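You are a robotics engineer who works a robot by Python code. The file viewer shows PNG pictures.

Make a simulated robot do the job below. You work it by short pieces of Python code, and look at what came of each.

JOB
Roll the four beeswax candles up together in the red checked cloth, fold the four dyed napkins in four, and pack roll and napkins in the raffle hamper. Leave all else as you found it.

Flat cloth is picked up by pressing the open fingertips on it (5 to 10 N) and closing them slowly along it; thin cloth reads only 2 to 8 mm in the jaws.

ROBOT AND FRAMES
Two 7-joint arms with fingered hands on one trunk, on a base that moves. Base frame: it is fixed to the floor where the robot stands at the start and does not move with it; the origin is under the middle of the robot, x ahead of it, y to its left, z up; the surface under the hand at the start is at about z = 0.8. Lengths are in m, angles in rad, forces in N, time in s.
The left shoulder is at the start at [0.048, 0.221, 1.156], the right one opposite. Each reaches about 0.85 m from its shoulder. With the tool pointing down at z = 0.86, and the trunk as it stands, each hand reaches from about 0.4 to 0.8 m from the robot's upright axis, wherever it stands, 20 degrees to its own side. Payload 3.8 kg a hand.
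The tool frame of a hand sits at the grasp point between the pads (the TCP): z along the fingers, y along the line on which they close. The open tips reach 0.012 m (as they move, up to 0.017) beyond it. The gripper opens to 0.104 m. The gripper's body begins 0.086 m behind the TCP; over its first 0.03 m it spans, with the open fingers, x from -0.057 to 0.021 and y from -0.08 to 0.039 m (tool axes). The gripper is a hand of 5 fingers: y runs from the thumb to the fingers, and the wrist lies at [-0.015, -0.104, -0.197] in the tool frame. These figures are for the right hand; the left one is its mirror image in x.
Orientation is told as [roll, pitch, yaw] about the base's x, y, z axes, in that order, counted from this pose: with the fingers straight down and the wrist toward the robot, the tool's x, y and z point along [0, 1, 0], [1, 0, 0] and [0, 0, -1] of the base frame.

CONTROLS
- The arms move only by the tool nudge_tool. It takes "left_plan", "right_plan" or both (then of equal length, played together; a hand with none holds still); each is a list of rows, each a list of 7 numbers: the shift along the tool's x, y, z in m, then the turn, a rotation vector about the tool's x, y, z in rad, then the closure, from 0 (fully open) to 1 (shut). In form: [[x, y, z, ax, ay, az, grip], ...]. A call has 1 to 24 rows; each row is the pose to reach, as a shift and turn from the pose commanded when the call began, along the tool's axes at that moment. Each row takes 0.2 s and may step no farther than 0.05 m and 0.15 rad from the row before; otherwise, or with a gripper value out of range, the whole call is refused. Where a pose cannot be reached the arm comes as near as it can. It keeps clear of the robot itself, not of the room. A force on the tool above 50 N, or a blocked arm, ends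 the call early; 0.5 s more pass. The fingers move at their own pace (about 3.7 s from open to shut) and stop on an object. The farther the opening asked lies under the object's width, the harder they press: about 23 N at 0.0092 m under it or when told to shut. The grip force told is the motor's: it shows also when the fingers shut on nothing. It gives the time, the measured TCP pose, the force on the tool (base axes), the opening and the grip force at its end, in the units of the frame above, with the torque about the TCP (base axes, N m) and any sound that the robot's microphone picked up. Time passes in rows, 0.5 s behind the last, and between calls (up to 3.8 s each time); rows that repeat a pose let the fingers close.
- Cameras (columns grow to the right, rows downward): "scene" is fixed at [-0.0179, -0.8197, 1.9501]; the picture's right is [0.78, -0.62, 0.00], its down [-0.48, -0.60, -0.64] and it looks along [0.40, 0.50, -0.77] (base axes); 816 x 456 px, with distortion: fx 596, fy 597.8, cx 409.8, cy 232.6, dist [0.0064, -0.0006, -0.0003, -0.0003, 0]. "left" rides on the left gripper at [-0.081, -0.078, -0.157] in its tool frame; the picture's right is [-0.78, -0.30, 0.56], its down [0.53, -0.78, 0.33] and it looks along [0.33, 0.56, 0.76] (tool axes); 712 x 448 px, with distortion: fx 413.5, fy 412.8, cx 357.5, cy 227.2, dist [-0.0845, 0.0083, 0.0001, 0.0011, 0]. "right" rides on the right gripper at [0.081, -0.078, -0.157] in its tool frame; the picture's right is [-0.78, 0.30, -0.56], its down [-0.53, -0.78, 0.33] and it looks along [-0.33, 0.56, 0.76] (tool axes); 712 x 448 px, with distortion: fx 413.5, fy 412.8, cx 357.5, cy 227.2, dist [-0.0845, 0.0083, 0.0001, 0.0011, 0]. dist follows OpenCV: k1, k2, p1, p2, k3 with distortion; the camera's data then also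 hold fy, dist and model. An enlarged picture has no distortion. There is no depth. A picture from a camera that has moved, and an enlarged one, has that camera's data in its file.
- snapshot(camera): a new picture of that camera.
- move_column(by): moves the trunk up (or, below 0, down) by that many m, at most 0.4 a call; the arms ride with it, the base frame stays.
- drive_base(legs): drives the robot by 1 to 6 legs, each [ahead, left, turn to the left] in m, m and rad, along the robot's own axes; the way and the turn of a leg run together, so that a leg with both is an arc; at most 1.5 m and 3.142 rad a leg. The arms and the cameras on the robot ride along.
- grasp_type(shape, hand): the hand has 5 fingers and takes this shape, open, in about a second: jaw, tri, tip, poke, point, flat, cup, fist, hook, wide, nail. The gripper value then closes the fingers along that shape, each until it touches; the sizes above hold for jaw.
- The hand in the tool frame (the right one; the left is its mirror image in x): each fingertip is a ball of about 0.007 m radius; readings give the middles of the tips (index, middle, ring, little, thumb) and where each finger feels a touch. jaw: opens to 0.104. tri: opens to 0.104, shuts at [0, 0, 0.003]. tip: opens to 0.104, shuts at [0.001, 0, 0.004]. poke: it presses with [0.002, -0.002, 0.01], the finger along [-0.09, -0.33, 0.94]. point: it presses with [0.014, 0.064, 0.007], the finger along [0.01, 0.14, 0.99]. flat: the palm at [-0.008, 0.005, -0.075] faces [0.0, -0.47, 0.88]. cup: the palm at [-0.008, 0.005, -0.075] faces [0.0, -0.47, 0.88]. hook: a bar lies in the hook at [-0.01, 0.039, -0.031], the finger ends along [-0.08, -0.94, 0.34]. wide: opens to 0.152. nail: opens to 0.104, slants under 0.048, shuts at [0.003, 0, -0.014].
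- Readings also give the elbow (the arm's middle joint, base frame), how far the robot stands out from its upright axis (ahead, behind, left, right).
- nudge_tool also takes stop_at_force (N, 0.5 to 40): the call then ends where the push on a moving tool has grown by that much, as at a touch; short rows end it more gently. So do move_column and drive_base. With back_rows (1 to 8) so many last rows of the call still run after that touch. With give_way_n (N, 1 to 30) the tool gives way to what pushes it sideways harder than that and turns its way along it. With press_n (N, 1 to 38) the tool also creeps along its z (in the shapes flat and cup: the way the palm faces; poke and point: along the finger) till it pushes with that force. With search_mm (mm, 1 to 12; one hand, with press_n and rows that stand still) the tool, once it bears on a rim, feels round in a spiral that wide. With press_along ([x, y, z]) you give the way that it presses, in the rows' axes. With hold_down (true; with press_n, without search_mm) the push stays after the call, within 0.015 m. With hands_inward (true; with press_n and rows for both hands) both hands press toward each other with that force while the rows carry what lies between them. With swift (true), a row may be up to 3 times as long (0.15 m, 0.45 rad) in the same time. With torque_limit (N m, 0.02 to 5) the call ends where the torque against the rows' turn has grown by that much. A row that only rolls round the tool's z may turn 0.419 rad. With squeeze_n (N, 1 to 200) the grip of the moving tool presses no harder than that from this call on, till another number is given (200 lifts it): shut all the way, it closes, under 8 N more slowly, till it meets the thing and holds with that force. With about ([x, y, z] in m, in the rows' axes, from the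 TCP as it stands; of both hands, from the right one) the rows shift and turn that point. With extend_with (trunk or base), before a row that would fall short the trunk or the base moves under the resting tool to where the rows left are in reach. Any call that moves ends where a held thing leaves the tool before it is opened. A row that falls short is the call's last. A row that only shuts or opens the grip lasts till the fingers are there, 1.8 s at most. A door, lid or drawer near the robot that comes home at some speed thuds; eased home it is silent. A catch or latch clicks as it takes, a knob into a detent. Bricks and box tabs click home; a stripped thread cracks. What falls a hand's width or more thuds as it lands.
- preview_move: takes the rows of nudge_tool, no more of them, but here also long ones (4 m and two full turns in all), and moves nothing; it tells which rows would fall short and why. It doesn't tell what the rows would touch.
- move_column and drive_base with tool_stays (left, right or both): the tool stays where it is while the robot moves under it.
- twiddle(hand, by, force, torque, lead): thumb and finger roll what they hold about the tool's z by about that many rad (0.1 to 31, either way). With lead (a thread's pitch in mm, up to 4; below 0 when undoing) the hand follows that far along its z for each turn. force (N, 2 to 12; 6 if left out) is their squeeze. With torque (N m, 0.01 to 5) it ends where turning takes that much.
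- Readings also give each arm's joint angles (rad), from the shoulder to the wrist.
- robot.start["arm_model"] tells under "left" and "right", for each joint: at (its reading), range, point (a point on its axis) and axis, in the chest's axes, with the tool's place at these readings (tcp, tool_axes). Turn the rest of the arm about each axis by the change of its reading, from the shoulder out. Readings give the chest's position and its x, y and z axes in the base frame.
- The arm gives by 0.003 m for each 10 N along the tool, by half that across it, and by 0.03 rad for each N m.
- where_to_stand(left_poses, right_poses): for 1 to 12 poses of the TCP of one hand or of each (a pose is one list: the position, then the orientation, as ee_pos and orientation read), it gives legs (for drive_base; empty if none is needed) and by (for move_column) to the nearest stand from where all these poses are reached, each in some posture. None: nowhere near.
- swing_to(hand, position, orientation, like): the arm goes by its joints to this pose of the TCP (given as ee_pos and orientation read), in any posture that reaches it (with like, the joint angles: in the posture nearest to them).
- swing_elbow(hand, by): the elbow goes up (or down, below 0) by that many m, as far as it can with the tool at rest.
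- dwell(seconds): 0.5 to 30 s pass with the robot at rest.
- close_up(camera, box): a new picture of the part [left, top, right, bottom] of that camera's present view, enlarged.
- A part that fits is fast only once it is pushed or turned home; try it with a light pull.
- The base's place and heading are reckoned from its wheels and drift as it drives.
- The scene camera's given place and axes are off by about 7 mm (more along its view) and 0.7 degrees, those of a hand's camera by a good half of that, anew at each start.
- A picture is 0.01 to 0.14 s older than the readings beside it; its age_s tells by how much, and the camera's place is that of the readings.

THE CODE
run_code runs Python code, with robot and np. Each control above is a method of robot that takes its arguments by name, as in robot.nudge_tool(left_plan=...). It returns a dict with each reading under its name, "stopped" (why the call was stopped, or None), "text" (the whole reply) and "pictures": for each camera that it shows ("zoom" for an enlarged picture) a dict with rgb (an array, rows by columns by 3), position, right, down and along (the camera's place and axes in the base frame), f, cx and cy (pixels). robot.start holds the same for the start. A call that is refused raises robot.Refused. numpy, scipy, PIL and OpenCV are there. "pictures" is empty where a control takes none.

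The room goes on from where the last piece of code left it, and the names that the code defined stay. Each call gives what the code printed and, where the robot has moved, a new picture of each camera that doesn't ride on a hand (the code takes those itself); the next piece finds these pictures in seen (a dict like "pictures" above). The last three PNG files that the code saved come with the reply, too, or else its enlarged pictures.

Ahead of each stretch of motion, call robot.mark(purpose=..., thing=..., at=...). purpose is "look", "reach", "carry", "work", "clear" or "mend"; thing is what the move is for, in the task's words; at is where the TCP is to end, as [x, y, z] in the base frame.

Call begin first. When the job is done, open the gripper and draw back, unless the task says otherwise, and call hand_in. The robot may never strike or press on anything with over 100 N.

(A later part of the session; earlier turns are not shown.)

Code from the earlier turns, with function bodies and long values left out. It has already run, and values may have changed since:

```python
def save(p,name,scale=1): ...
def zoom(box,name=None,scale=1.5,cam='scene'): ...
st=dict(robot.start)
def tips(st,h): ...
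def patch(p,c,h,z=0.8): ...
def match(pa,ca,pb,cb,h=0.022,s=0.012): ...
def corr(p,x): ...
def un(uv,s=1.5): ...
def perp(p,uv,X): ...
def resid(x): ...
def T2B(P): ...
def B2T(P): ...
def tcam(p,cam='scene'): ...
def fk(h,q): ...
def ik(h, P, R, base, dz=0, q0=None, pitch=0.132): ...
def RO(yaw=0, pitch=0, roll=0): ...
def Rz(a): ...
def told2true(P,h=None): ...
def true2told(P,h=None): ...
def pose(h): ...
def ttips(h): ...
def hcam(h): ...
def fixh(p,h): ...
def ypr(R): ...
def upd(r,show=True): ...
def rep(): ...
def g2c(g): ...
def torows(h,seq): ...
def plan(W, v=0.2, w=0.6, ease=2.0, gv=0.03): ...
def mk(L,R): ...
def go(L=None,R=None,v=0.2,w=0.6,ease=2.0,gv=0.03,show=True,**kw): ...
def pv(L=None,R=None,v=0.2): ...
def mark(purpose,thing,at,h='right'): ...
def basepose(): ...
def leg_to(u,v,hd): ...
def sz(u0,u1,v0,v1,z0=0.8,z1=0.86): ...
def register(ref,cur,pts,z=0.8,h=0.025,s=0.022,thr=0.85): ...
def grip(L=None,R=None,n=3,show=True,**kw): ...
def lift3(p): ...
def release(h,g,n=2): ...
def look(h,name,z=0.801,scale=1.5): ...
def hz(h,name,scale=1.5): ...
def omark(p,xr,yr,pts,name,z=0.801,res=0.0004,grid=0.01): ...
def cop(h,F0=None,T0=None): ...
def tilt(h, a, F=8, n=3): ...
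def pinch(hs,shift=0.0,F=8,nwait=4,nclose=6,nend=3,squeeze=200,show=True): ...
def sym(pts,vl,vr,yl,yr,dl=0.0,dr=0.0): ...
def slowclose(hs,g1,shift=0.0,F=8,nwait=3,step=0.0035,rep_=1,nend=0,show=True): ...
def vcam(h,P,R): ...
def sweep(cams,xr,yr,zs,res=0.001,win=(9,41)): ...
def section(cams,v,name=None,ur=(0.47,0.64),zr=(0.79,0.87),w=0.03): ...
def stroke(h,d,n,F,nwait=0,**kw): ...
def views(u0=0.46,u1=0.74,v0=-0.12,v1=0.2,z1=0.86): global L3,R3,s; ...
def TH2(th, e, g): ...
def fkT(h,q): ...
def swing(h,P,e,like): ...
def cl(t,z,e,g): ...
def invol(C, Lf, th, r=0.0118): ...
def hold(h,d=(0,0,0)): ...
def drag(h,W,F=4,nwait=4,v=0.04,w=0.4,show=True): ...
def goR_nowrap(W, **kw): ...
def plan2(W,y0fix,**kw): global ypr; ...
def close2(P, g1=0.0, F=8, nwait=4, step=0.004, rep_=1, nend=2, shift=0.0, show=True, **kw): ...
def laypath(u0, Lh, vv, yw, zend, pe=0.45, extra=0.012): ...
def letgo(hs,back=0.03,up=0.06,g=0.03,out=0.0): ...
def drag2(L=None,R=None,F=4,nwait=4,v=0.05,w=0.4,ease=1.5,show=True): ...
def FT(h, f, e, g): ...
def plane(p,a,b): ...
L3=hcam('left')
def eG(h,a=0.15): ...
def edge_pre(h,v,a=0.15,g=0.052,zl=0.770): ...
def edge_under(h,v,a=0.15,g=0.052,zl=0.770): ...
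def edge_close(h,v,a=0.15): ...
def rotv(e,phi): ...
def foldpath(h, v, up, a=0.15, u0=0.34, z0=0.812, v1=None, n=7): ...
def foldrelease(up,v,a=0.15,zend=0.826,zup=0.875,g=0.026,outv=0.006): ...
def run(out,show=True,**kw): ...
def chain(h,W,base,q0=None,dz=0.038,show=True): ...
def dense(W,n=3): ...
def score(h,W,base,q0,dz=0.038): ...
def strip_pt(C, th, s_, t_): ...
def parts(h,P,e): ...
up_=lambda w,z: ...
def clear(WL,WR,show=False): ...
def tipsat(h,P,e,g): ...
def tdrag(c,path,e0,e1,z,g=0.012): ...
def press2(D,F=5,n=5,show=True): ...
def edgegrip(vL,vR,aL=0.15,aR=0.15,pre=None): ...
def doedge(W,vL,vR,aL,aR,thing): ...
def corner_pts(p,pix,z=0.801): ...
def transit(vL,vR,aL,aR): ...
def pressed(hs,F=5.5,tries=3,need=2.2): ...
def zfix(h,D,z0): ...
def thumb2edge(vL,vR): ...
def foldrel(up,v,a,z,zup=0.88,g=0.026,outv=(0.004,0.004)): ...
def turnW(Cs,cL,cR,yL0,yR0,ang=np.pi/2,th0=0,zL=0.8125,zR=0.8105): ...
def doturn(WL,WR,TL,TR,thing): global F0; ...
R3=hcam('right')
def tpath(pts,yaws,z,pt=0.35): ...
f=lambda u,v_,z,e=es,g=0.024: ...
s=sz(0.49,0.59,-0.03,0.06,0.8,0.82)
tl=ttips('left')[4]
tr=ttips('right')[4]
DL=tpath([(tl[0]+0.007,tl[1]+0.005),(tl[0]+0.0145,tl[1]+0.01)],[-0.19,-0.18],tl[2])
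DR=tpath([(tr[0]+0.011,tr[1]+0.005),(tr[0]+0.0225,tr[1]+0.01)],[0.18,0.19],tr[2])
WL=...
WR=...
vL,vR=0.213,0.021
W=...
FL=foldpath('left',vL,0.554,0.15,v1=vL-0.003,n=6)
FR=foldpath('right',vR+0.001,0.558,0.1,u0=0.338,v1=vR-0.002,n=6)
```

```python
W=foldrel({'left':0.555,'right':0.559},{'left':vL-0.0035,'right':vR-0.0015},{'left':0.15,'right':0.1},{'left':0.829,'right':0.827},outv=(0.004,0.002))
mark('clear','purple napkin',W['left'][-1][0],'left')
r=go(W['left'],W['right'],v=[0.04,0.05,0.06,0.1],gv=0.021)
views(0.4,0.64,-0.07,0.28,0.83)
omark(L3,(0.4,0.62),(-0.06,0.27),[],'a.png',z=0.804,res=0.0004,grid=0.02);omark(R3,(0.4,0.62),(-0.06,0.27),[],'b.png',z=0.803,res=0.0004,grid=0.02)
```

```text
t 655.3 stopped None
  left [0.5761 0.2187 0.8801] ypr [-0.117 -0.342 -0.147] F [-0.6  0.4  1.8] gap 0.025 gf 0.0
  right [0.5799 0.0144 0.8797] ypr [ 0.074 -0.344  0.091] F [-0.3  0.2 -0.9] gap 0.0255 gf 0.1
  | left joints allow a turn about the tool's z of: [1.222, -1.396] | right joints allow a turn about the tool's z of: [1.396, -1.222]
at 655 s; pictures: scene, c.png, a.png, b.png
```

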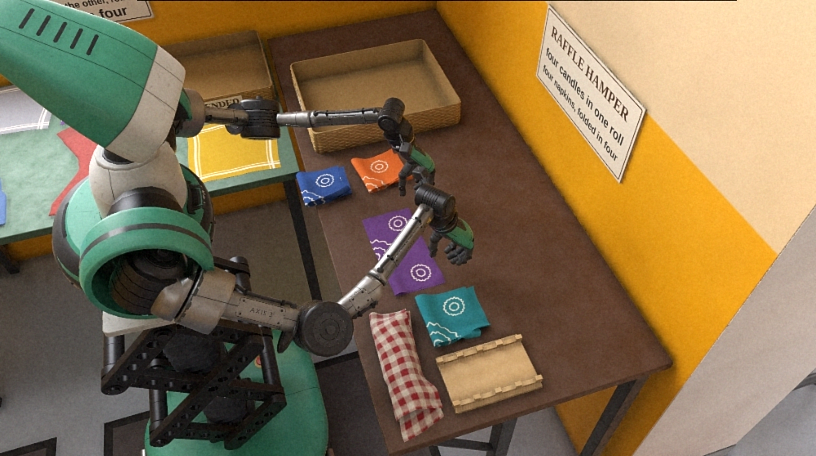

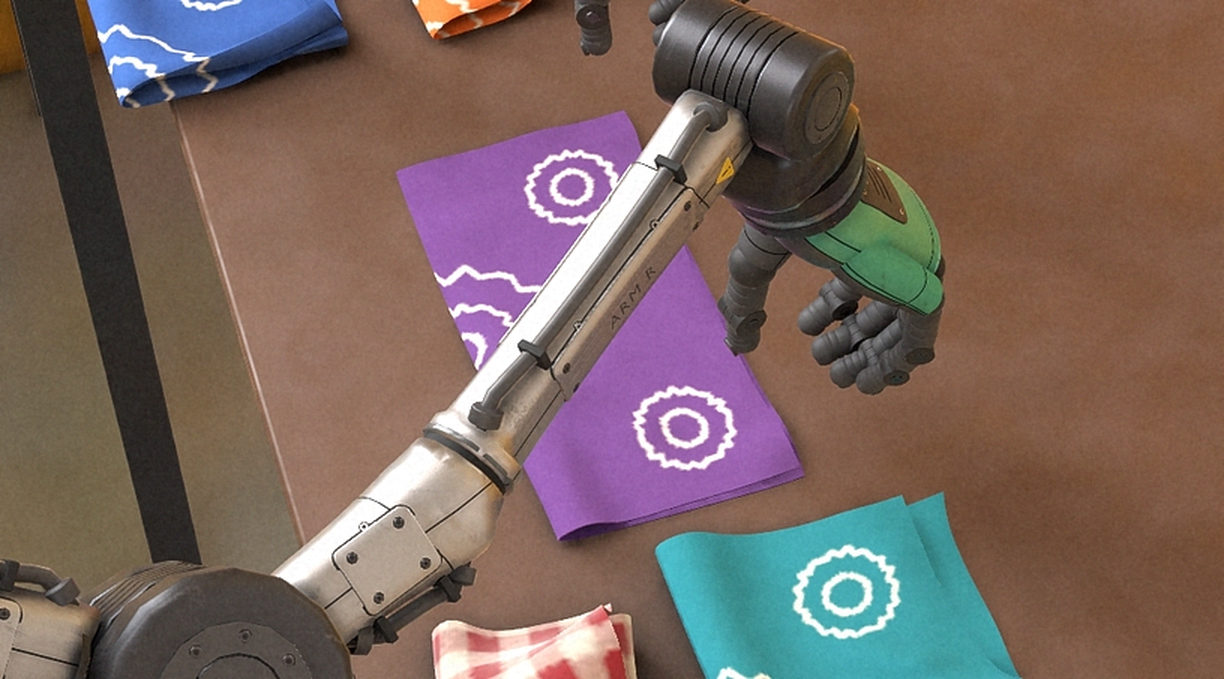

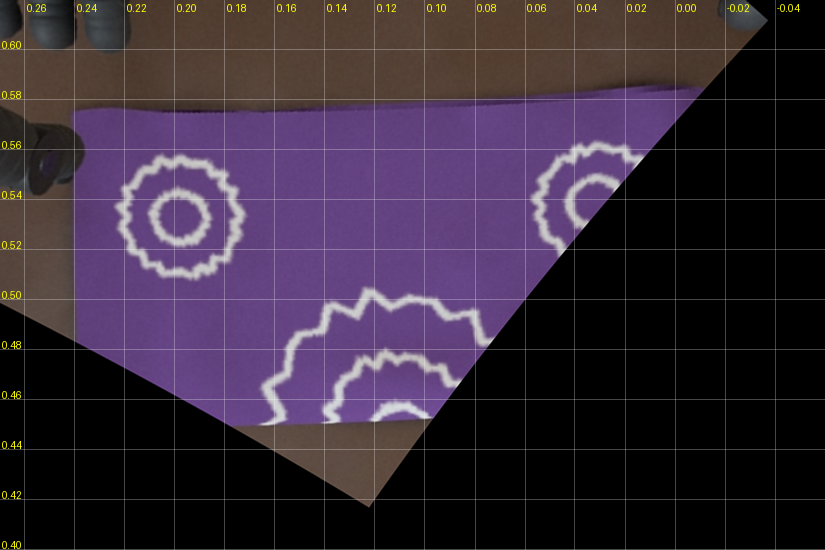

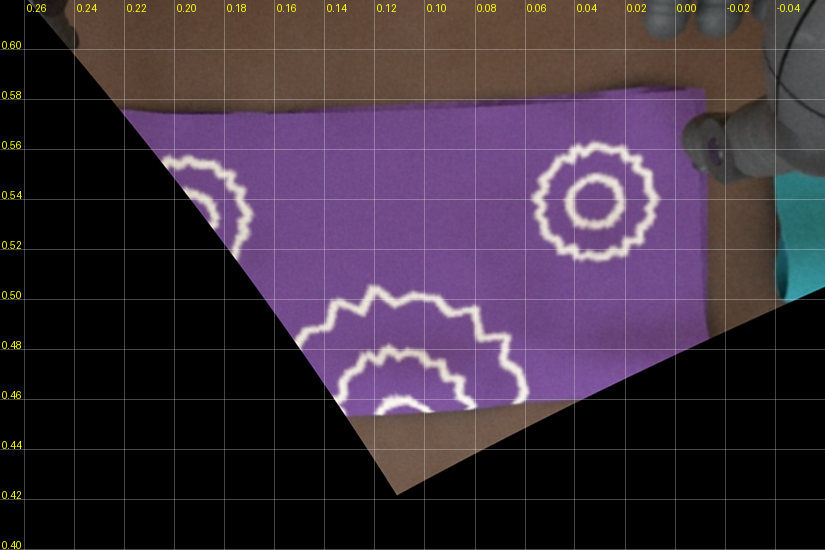

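```python
Cs=[(0.516,0.1135),(0.505,0.122),(0.493,0.125),(0.481,0.125),(0.469,0.123),(0.458,0.121),(0.448,0.119)]
cL=(0.084,-0.023);cR=(-0.088,0.018)
TL,TR=turnW(Cs,cL,cR,-1.3,-0.18,ang=np.pi/2-0.04,th0=0.04)
WL=[((0.53,0.228,0.872),(-0.75,-0.22,-0.07),0.03),up_(TL[0],0.024),TL[0]];WR=[((0.545,0.022,0.865),(-0.06,-0.24,0.04),0.03),up_(TR[0],0.02),TR[0]]
pv(L=WL+TL[1:],R=WR+TR[1:]);c_=clear(WL+TL[1:],WR+TR[1:]);print(c_)
if c_>0.06: r=doturn(WL,WR,TL,TR,'purple napkin')
views(0.3,0.62,-0.05,0.28,0.82)
omark(L3,(0.29,0.62),(0.01,0.23),[],'a.png',z=0.803,res=0.0004,grid=0.02)
omark(R3,(0.29,0.62),(0.01,0.23),[],'b.png',z=0.802,res=0.0004,grid=0.02)
```

```text
29 rows; every row is in reach
left fingertips at the last pose, as now bent (base frame): [[0.375, -0.043, 0.813], [0.377, -0.026, 0.813], [0.38, -0.009, 0.816], [0.384, 0.004, 0.828], [0.335, -0.031, 0.819]]
right fingertips at the last pose, as now bent (base frame): [[0.543, -0.054, 0.809], [0.557, -0.063, 0.809], [0.572, -0.071, 0.811], [0.585, -0.077, 0.824], [0.526, -0.091, 0.815]]
0.086
{'left': array([-0.3774,  0.7124,  2.1   ]), 'right': array([-0.258,  0.116, -0.5  ])}
t 665.2 stopped None
  left [0.3432 0.0895 0.8159] ypr [ 0.234 -0.136 -0.003] F [-0.3  1.5  5.1] gap 0.0305 gf 0.0
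  right [0.5291 0.1163 0.8137] ypr [ 1.348 -0.138  0.002] F [ 0.7 -1.6  6.4] gap 0.0305 gf 0.1
  | left joints allow a turn about the tool's z of: [3.142, -0.349] | right joints allow a turn about the tool's z of: [2.269, -0.698]
at 665 s; pictures: scene, c.png, a.png, b.png
```

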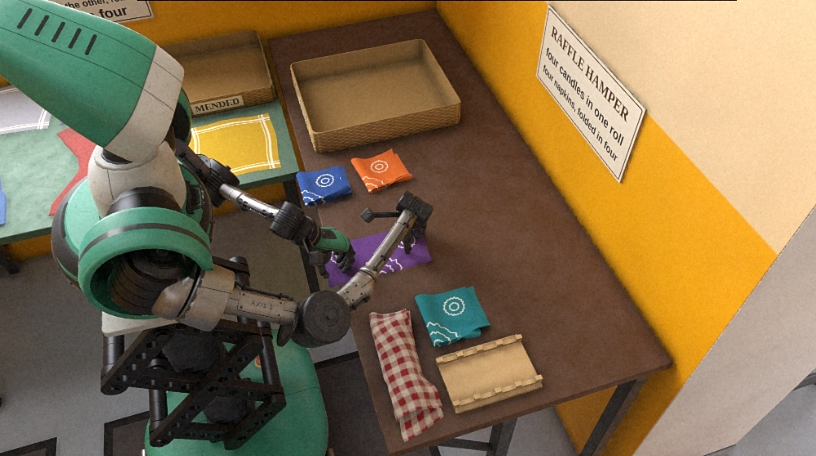

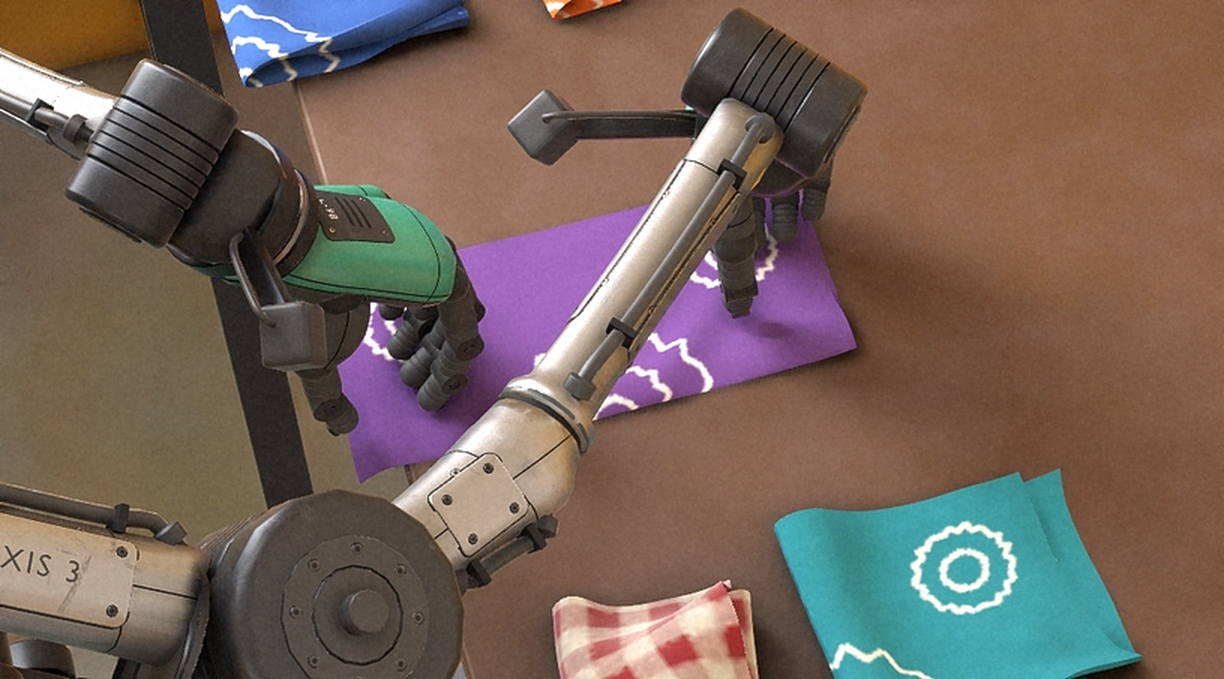

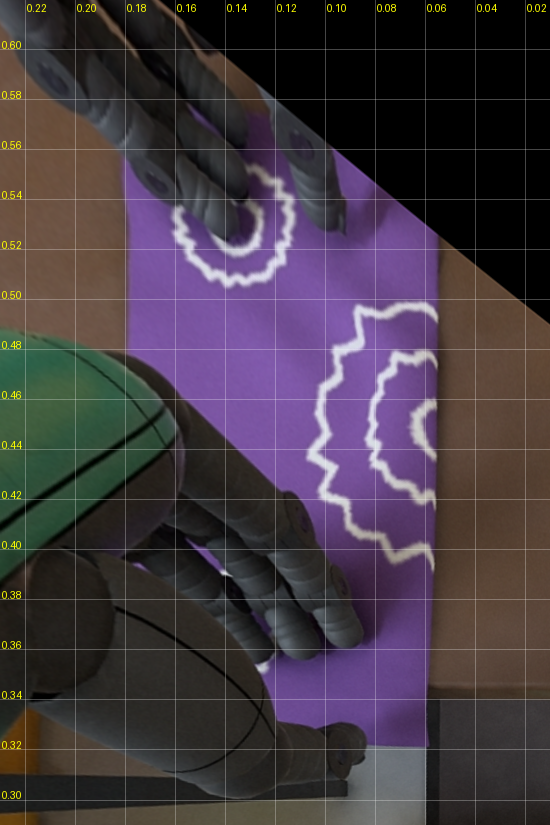

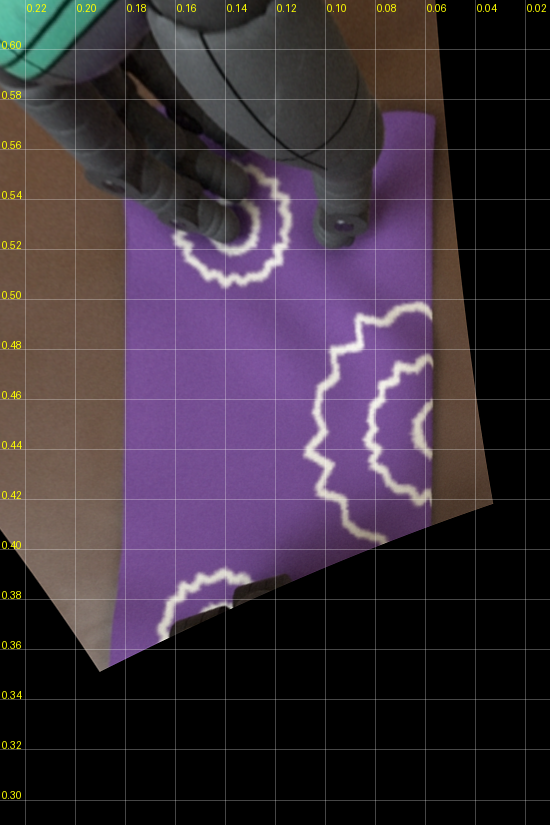

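```python
aL=aR=0.47;vL,vR=0.166,0.080
WL,WR=transit(vL,vR,aL,aR)
pL=edge_pre('left',vL,aL);pR=edge_pre('right',vR,aR)
pv(WL+pL[1:],WR+pR[1:]);c_=clear(WL+pL[1:],WR+pR[1:]);print(c_)
if c_>0.058:
    mark('reach','purple napkin',edge_close('left',vL,aL)[-1][0],'left')
    r=go(WL,WR,v=[0.08,0.16,0.16,0.1],w=0.7)
    views(0.3,0.62,-0.02,0.24,0.82)
    omark(s,(0.29,0.62),(0.01,0.23),[(0.339,vL),(0.337,vR)],'a.png',z=0.802,res=0.0004,grid=0.02)
```

```text
13 rows; every row is in reach
left fingertips at the last pose, as now bent (base frame): [[0.371, 0.017, 0.806], [0.383, 0.029, 0.806], [0.395, 0.041, 0.809], [0.4, 0.057, 0.819], [0.352, 0.046, 0.777]]
right fingertips at the last pose, as now bent (base frame): [[0.353, -0.02, 0.803], [0.355, -0.037, 0.803], [0.355, -0.054, 0.806], [0.349, -0.069, 0.816], [0.32, -0.03, 0.773]]
0.064
t 668.7 stopped None
  left [0.3255 0.1547 0.8351] ypr [-0.473  0.674 -0.005] F [-0.6  1.2  2. ] gap 0.0508 gf 0.0
  right [0.3239 0.0904 0.834 ] ypr [ 0.473  0.67  -0.002] F [-0.3  0.5 -0.9] gap 0.051 gf 0.0
  | left joints allow a turn about the tool's z of: [1.571, -1.745] | right joints allow a turn about the tool's z of: [0.175, -5.061]
at 669 s; pictures: scene, b.png, c.png, a.png
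```

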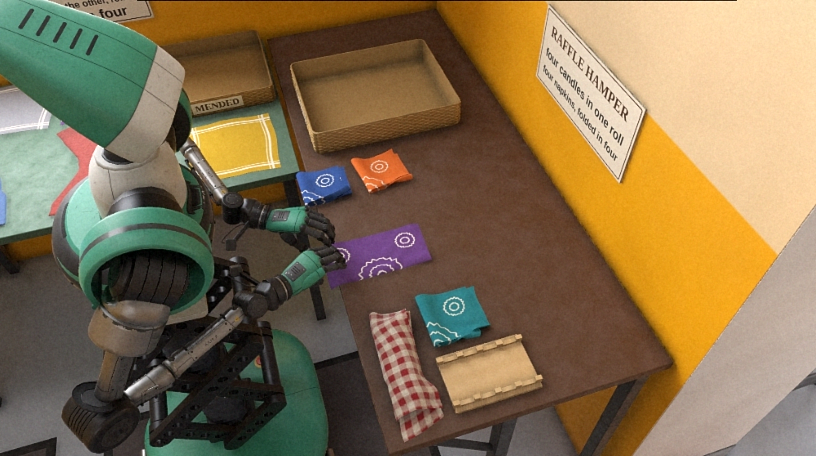

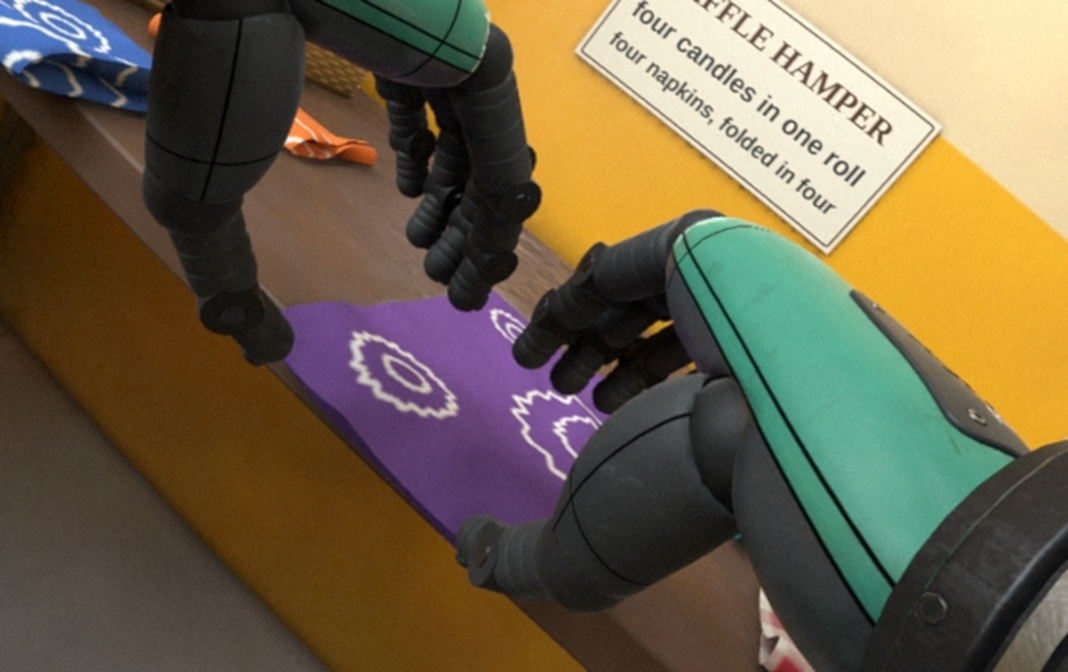

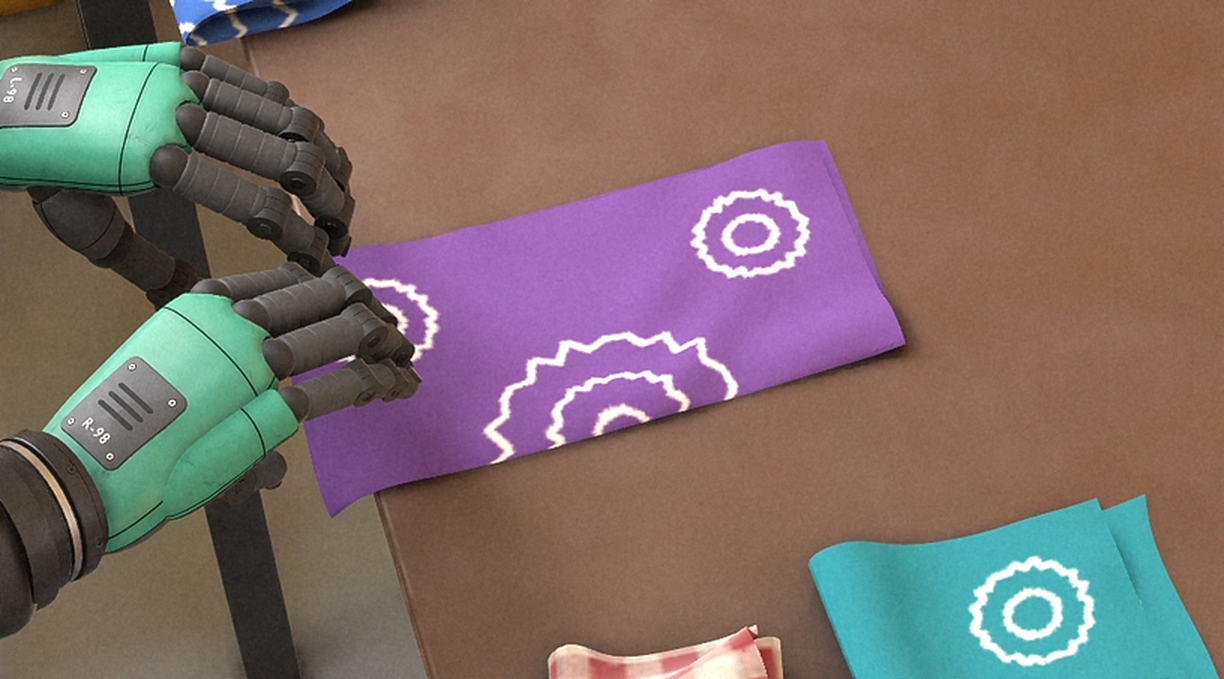

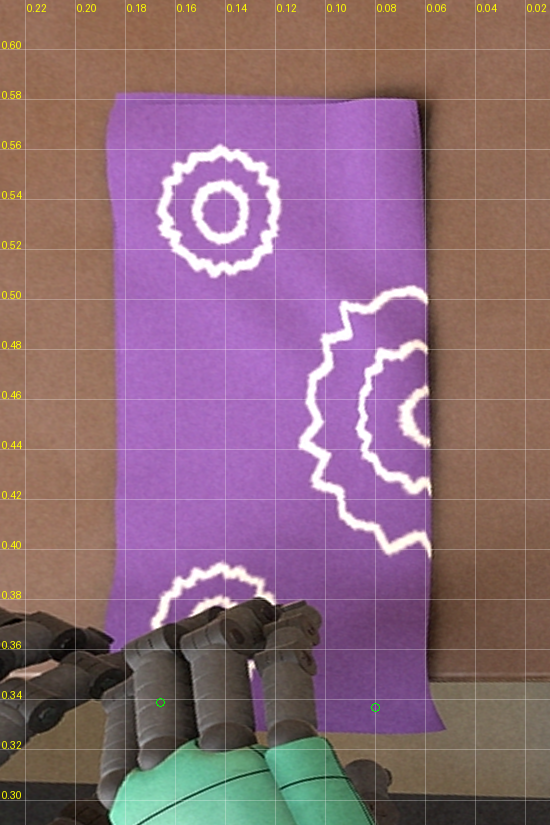

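```python
vL,vR=0.166,0.081;UT={'left':0.3345,'right':0.333}
W={'left':edge_pre('left',vL,aL,zl=0.767)[1:]+edge_under('left',vL,aL,zl=0.767),'right':edge_pre('right',vR,aR,zl=0.767)[1:]+edge_under('right',vR,aR,zl=0.767)}
r=doedge(W,vL,vR,aL,aR,'purple napkin')
views(0.3,0.62,-0.02,0.24,0.84)
omark(s,(0.29,0.62),(0.01,0.23),[(0.339,vL),(0.337,vR)],'c.png',z=0.802,res=0.0004,grid=0.02)
```

```text
t 670.6 stopped None
  left [0.3541 0.1563 0.818 ] ypr [-0.469  0.745  0.003] F [-0.5  1.4  1.8] gap 0.0505 gf 0.0
  right [0.3521 0.0914 0.8185] ypr [ 0.475  0.749 -0.002] F [-0.6  0.4 -1.2] gap 0.05 gf 0.0
  | left joints allow a turn about the tool's z of: [1.745, -1.745] | right joints allow a turn about the tool's z of: [0.175, -2.094]
t 674.6 stopped None
  left [0.3378 0.1636 0.8158] ypr [-0.47   0.752 -0.004] F [ 2.2 -6.9  3.7] gap 0.0 gf 23.1
  right [0.3362 0.0824 0.8144] ypr [ 0.475  0.749 -0.002] F [-1.1  0.7  0.1] gap 0.0 gf 23.3
  | left_mean force: [0.33, 0.68, 2.15] | right_mean force: [-0.6, 0.85, 0.21] | left joints allow a turn about the tool's z of: [1.047, -1.92] | right joints allow a turn about the tool's z of: [0.175, -2.094]
at 675 s; pictures: scene, a.png, b.png, c.png
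```

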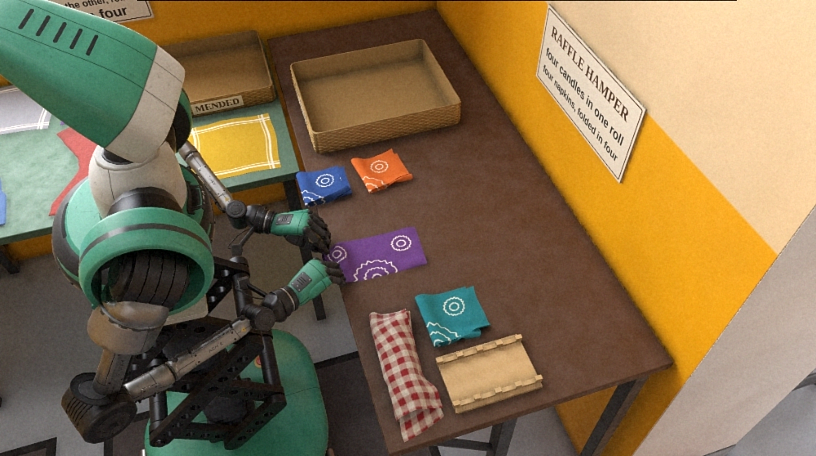

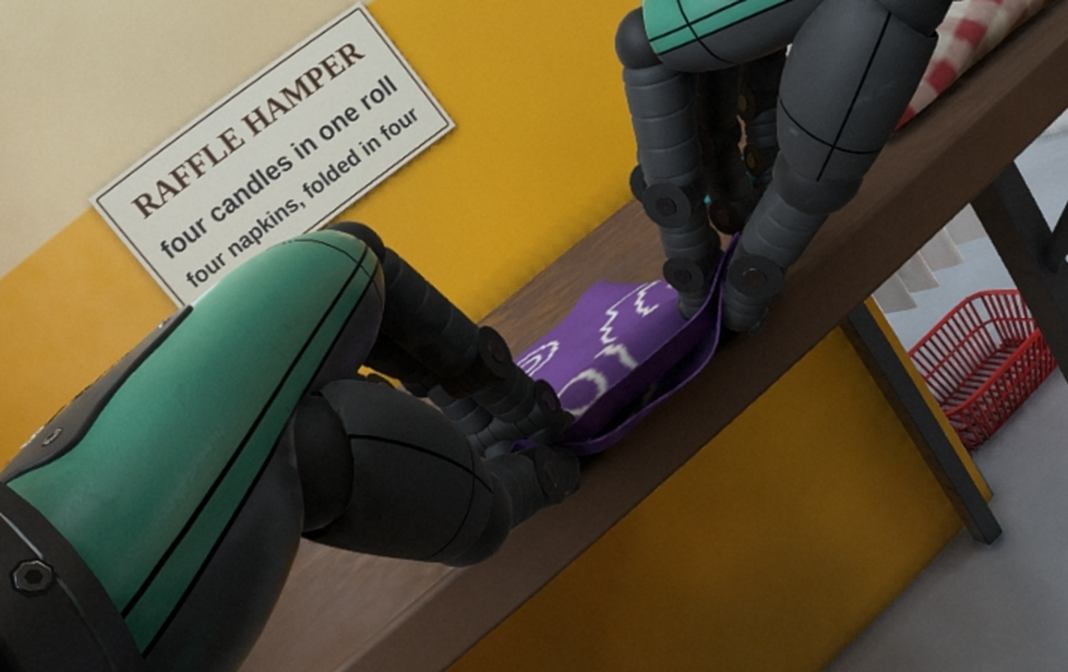

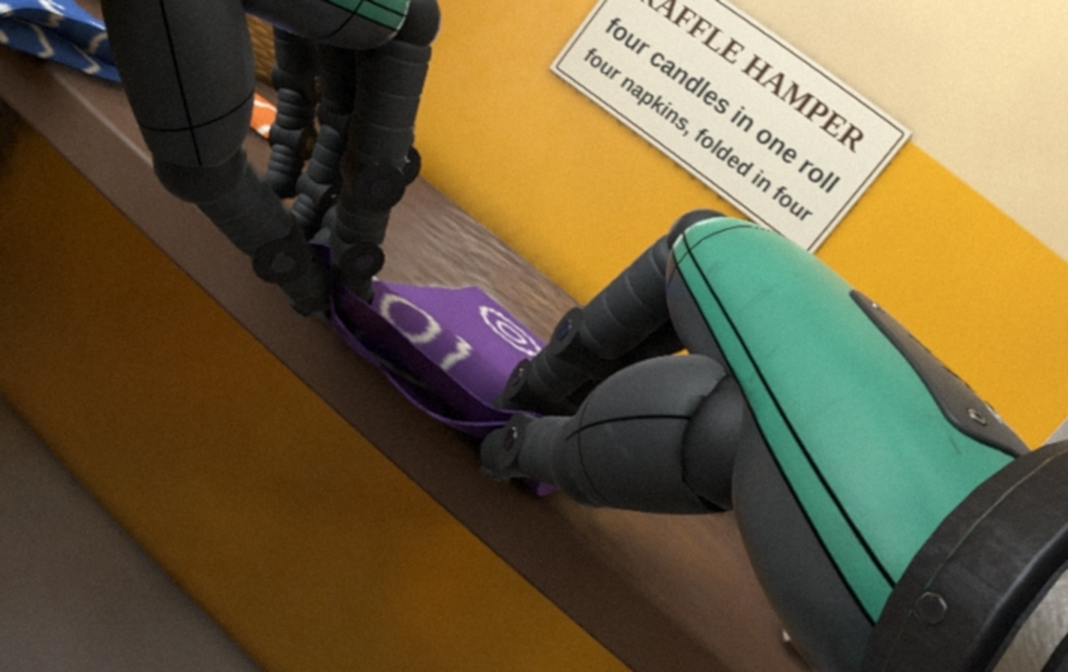

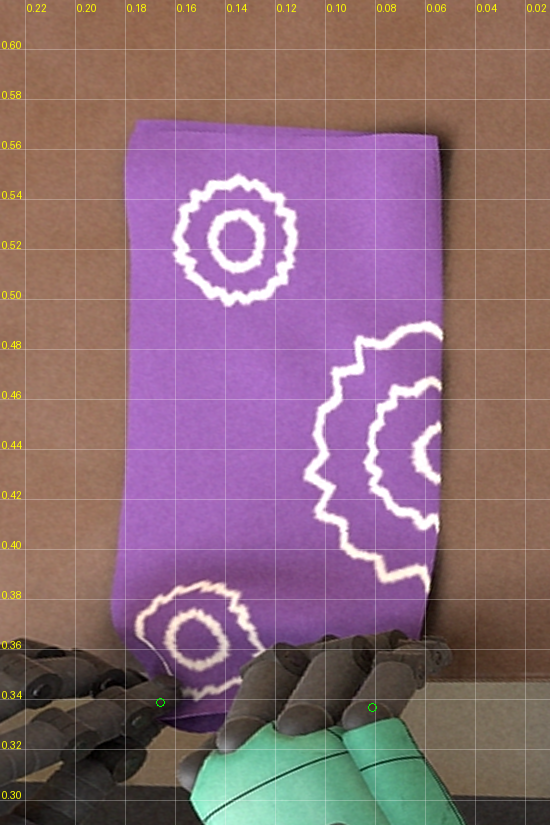

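```python
z=fixh(zoom([150,130,330,270],cam='right'),'right');save(z,'a.png',1.4)
z=fixh(zoom([300,150,530,340],cam='left'),'left');save(z,'b.png',1.4)
save(sz(0.32,0.41,0.1,0.21,0.8,0.83),'c.png',1.3);print(st['left_fingertips'],st['right_fingertips'])
rr=robot.snapshot(camera='left');print({k:rr[k] for k in rr if 'force' in k or k=='t'})
```

```text
[[-0.0069, 0.004, 0.0058], [0.0099, -0.0017, 0.003], [0.0282, -0.0002, 0.0011], [0.0425, 0.0022, -0.0137], [-0.0017, -0.0073, 0.0029]] [[0.0049, 0.0068, 0.0052], [-0.0079, 0.0035, 0.0058], [-0.0278, -0.0017, -0.0008], [-0.0428, 0.0022, -0.0124], [0.0019, -0.005, 0.0037]]
{}
at 675 s; pictures: a.png, b.png, c.png
```

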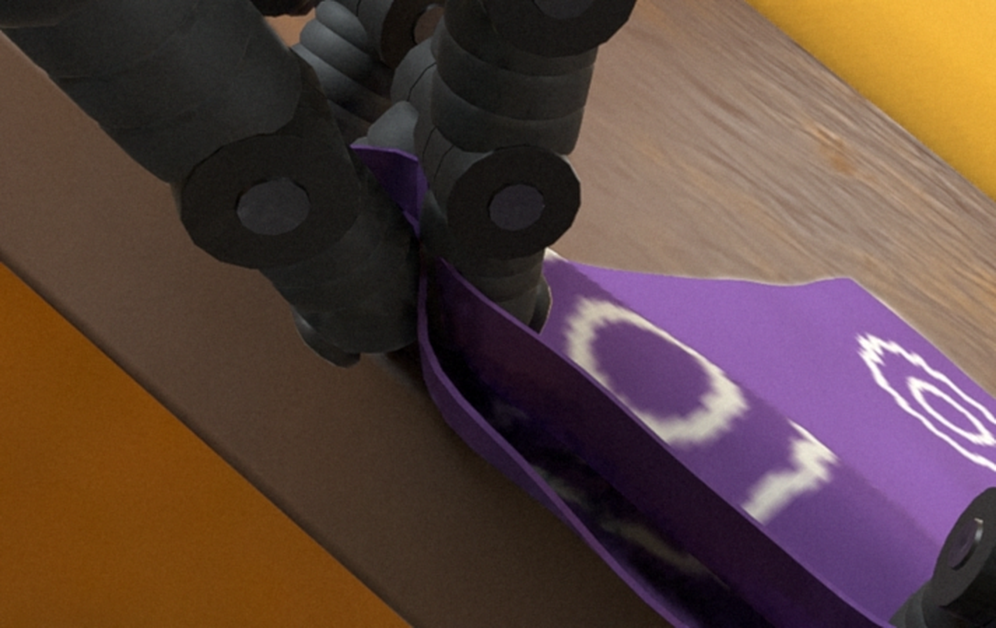

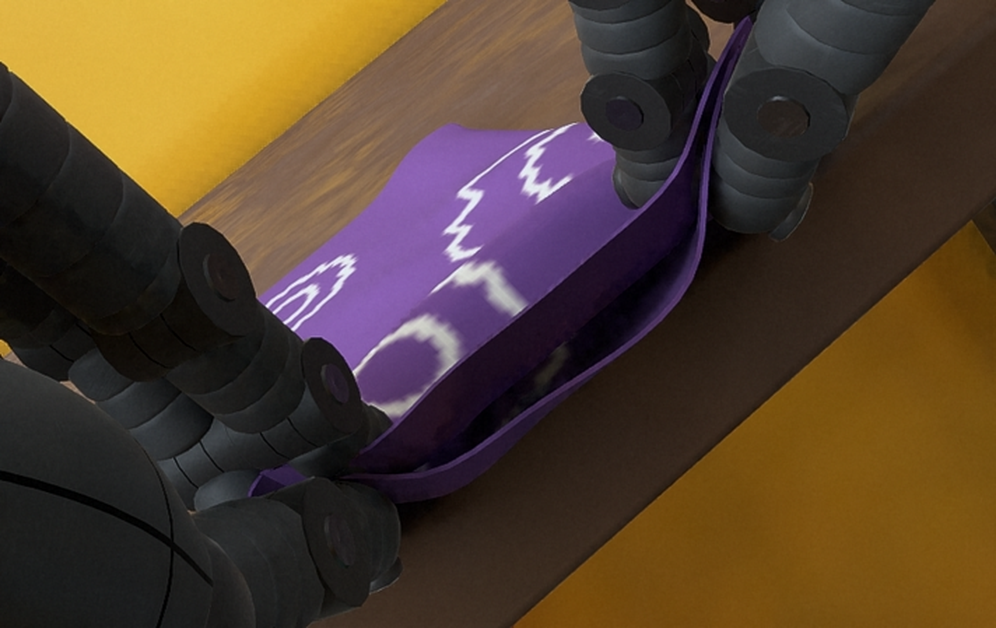

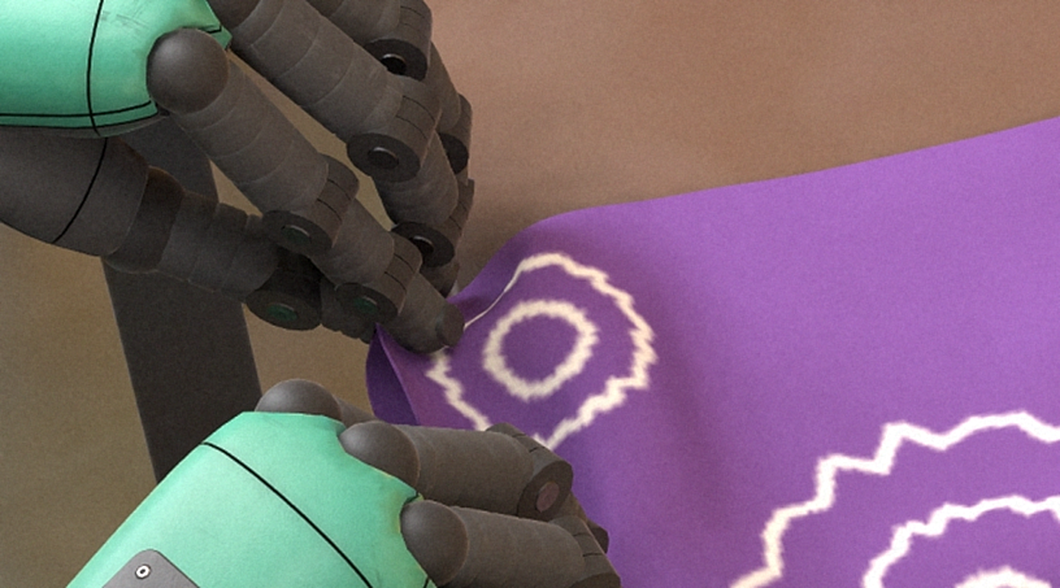

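```python
FL=foldpath('left',vL-0.0005,0.539,aL,u0=0.339,v1=vL-0.007,n=6);FR=foldpath('right',vR+0.001,0.532,aR,u0=0.338,v1=vR-0.005,n=6)
pv(FL,FR);print(clear(FL,FR))
mark('work','purple napkin',FL[-1][0],'left')
r=go(FL,FR,v=0.1,w=0.55)
views(0.4,0.64,-0.02,0.24,0.86)
omark(L3,(0.41,0.61),(0.01,0.23),[],'c.png',z=0.803,res=0.0003,grid=0.02)
```

```text
12 rows; every row is in reach
left fingertips at the last pose, as now bent (base frame): [[0.557, -0.04, 0.841], [0.562, -0.023, 0.837], [0.572, -0.01, 0.831], [0.588, 0.002, 0.835], [0.554, -0.03, 0.844]]
right fingertips at the last pose, as now bent (base frame): [[0.527, -0.106, 0.834], [0.521, -0.117, 0.828], [0.516, -0.138, 0.827], [0.52, -0.156, 0.829], [0.516, -0.109, 0.838]]
0.083
t 678.2 stopped None
  left [0.5339 0.1605 0.8434] ypr [-0.371 -0.415 -0.485] F [-0.9  0.4  1.7] gap 0.0 gf 23.1
  right [0.5267 0.0741 0.8412] ypr [ 0.372 -0.412  0.494] F [-0.5  0.8 -0.6] gap 0.0 gf 23.0
  | left joints allow a turn about the tool's z of: [1.047, -1.571] | right joints allow a turn about the tool's z of: [1.571, -1.047]
at 678 s; pictures: scene, a.png, b.png, c.png
```

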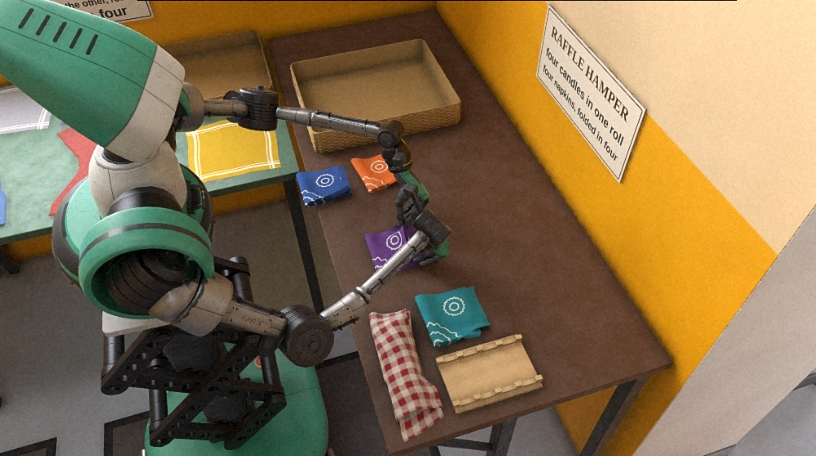

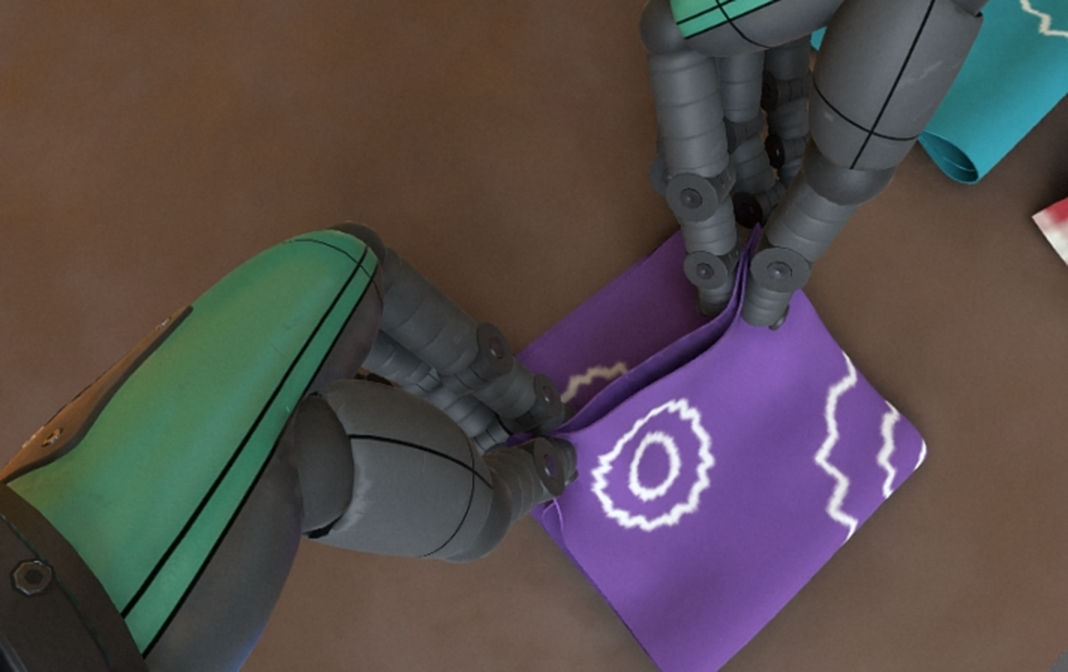

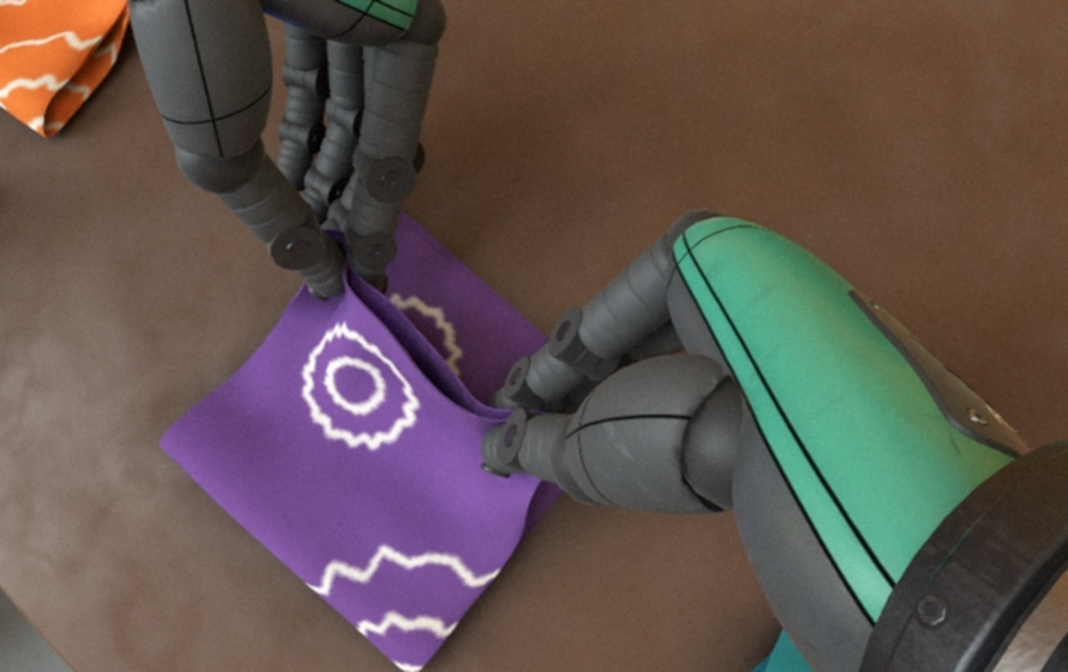

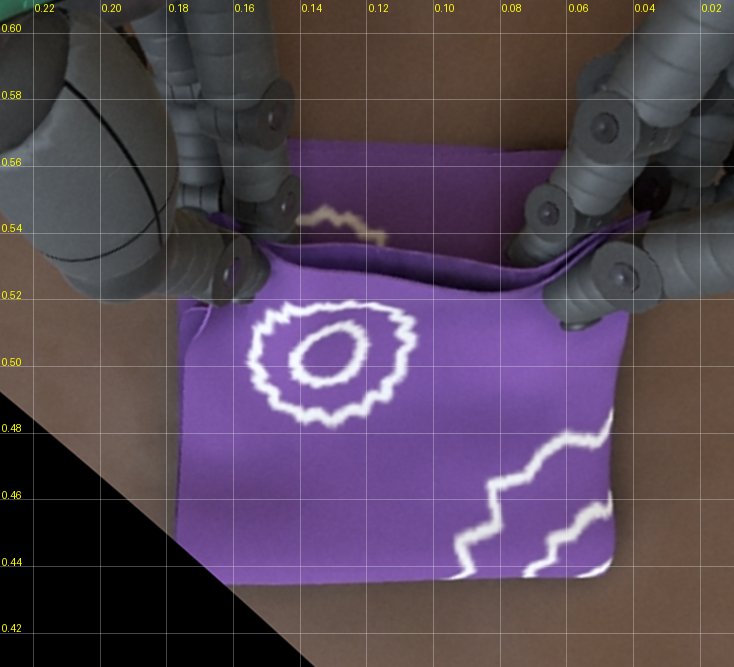

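```python
W=foldrel({'left':0.546,'right':0.539},{'left':vL-0.006,'right':vR-0.005},{'left':aL,'right':aR},{'left':0.833,'right':0.833})
mark('clear','purple napkin',W['left'][-1][0],'left')
r=go(W['left'],W['right'],v=[0.04,0.05,0.06,0.1],gv=0.021)
views(0.4,0.64,-0.02,0.24,0.83)
omark(L3,(0.41,0.61),(0.01,0.23),[],'a.png',z=0.807,res=0.0003,grid=0.02)
```

```text
t 681.7 stopped None
  left [0.5667 0.1685 0.8798] ypr [-0.351 -0.277 -0.433] F [-0.9  0.6  1.7] gap 0.0238 gf 0.2
  right [0.5607 0.0682 0.8803] ypr [ 0.347 -0.276  0.424] F [-0.4  0.5 -1. ] gap 0.0275 gf 0.1
  | left joints allow a turn about the tool's z of: [1.047, -1.571] | right joints allow a turn about the tool's z of: [1.571, -1.047]
at 682 s; pictures: scene, b.png, c.png, a.png
```

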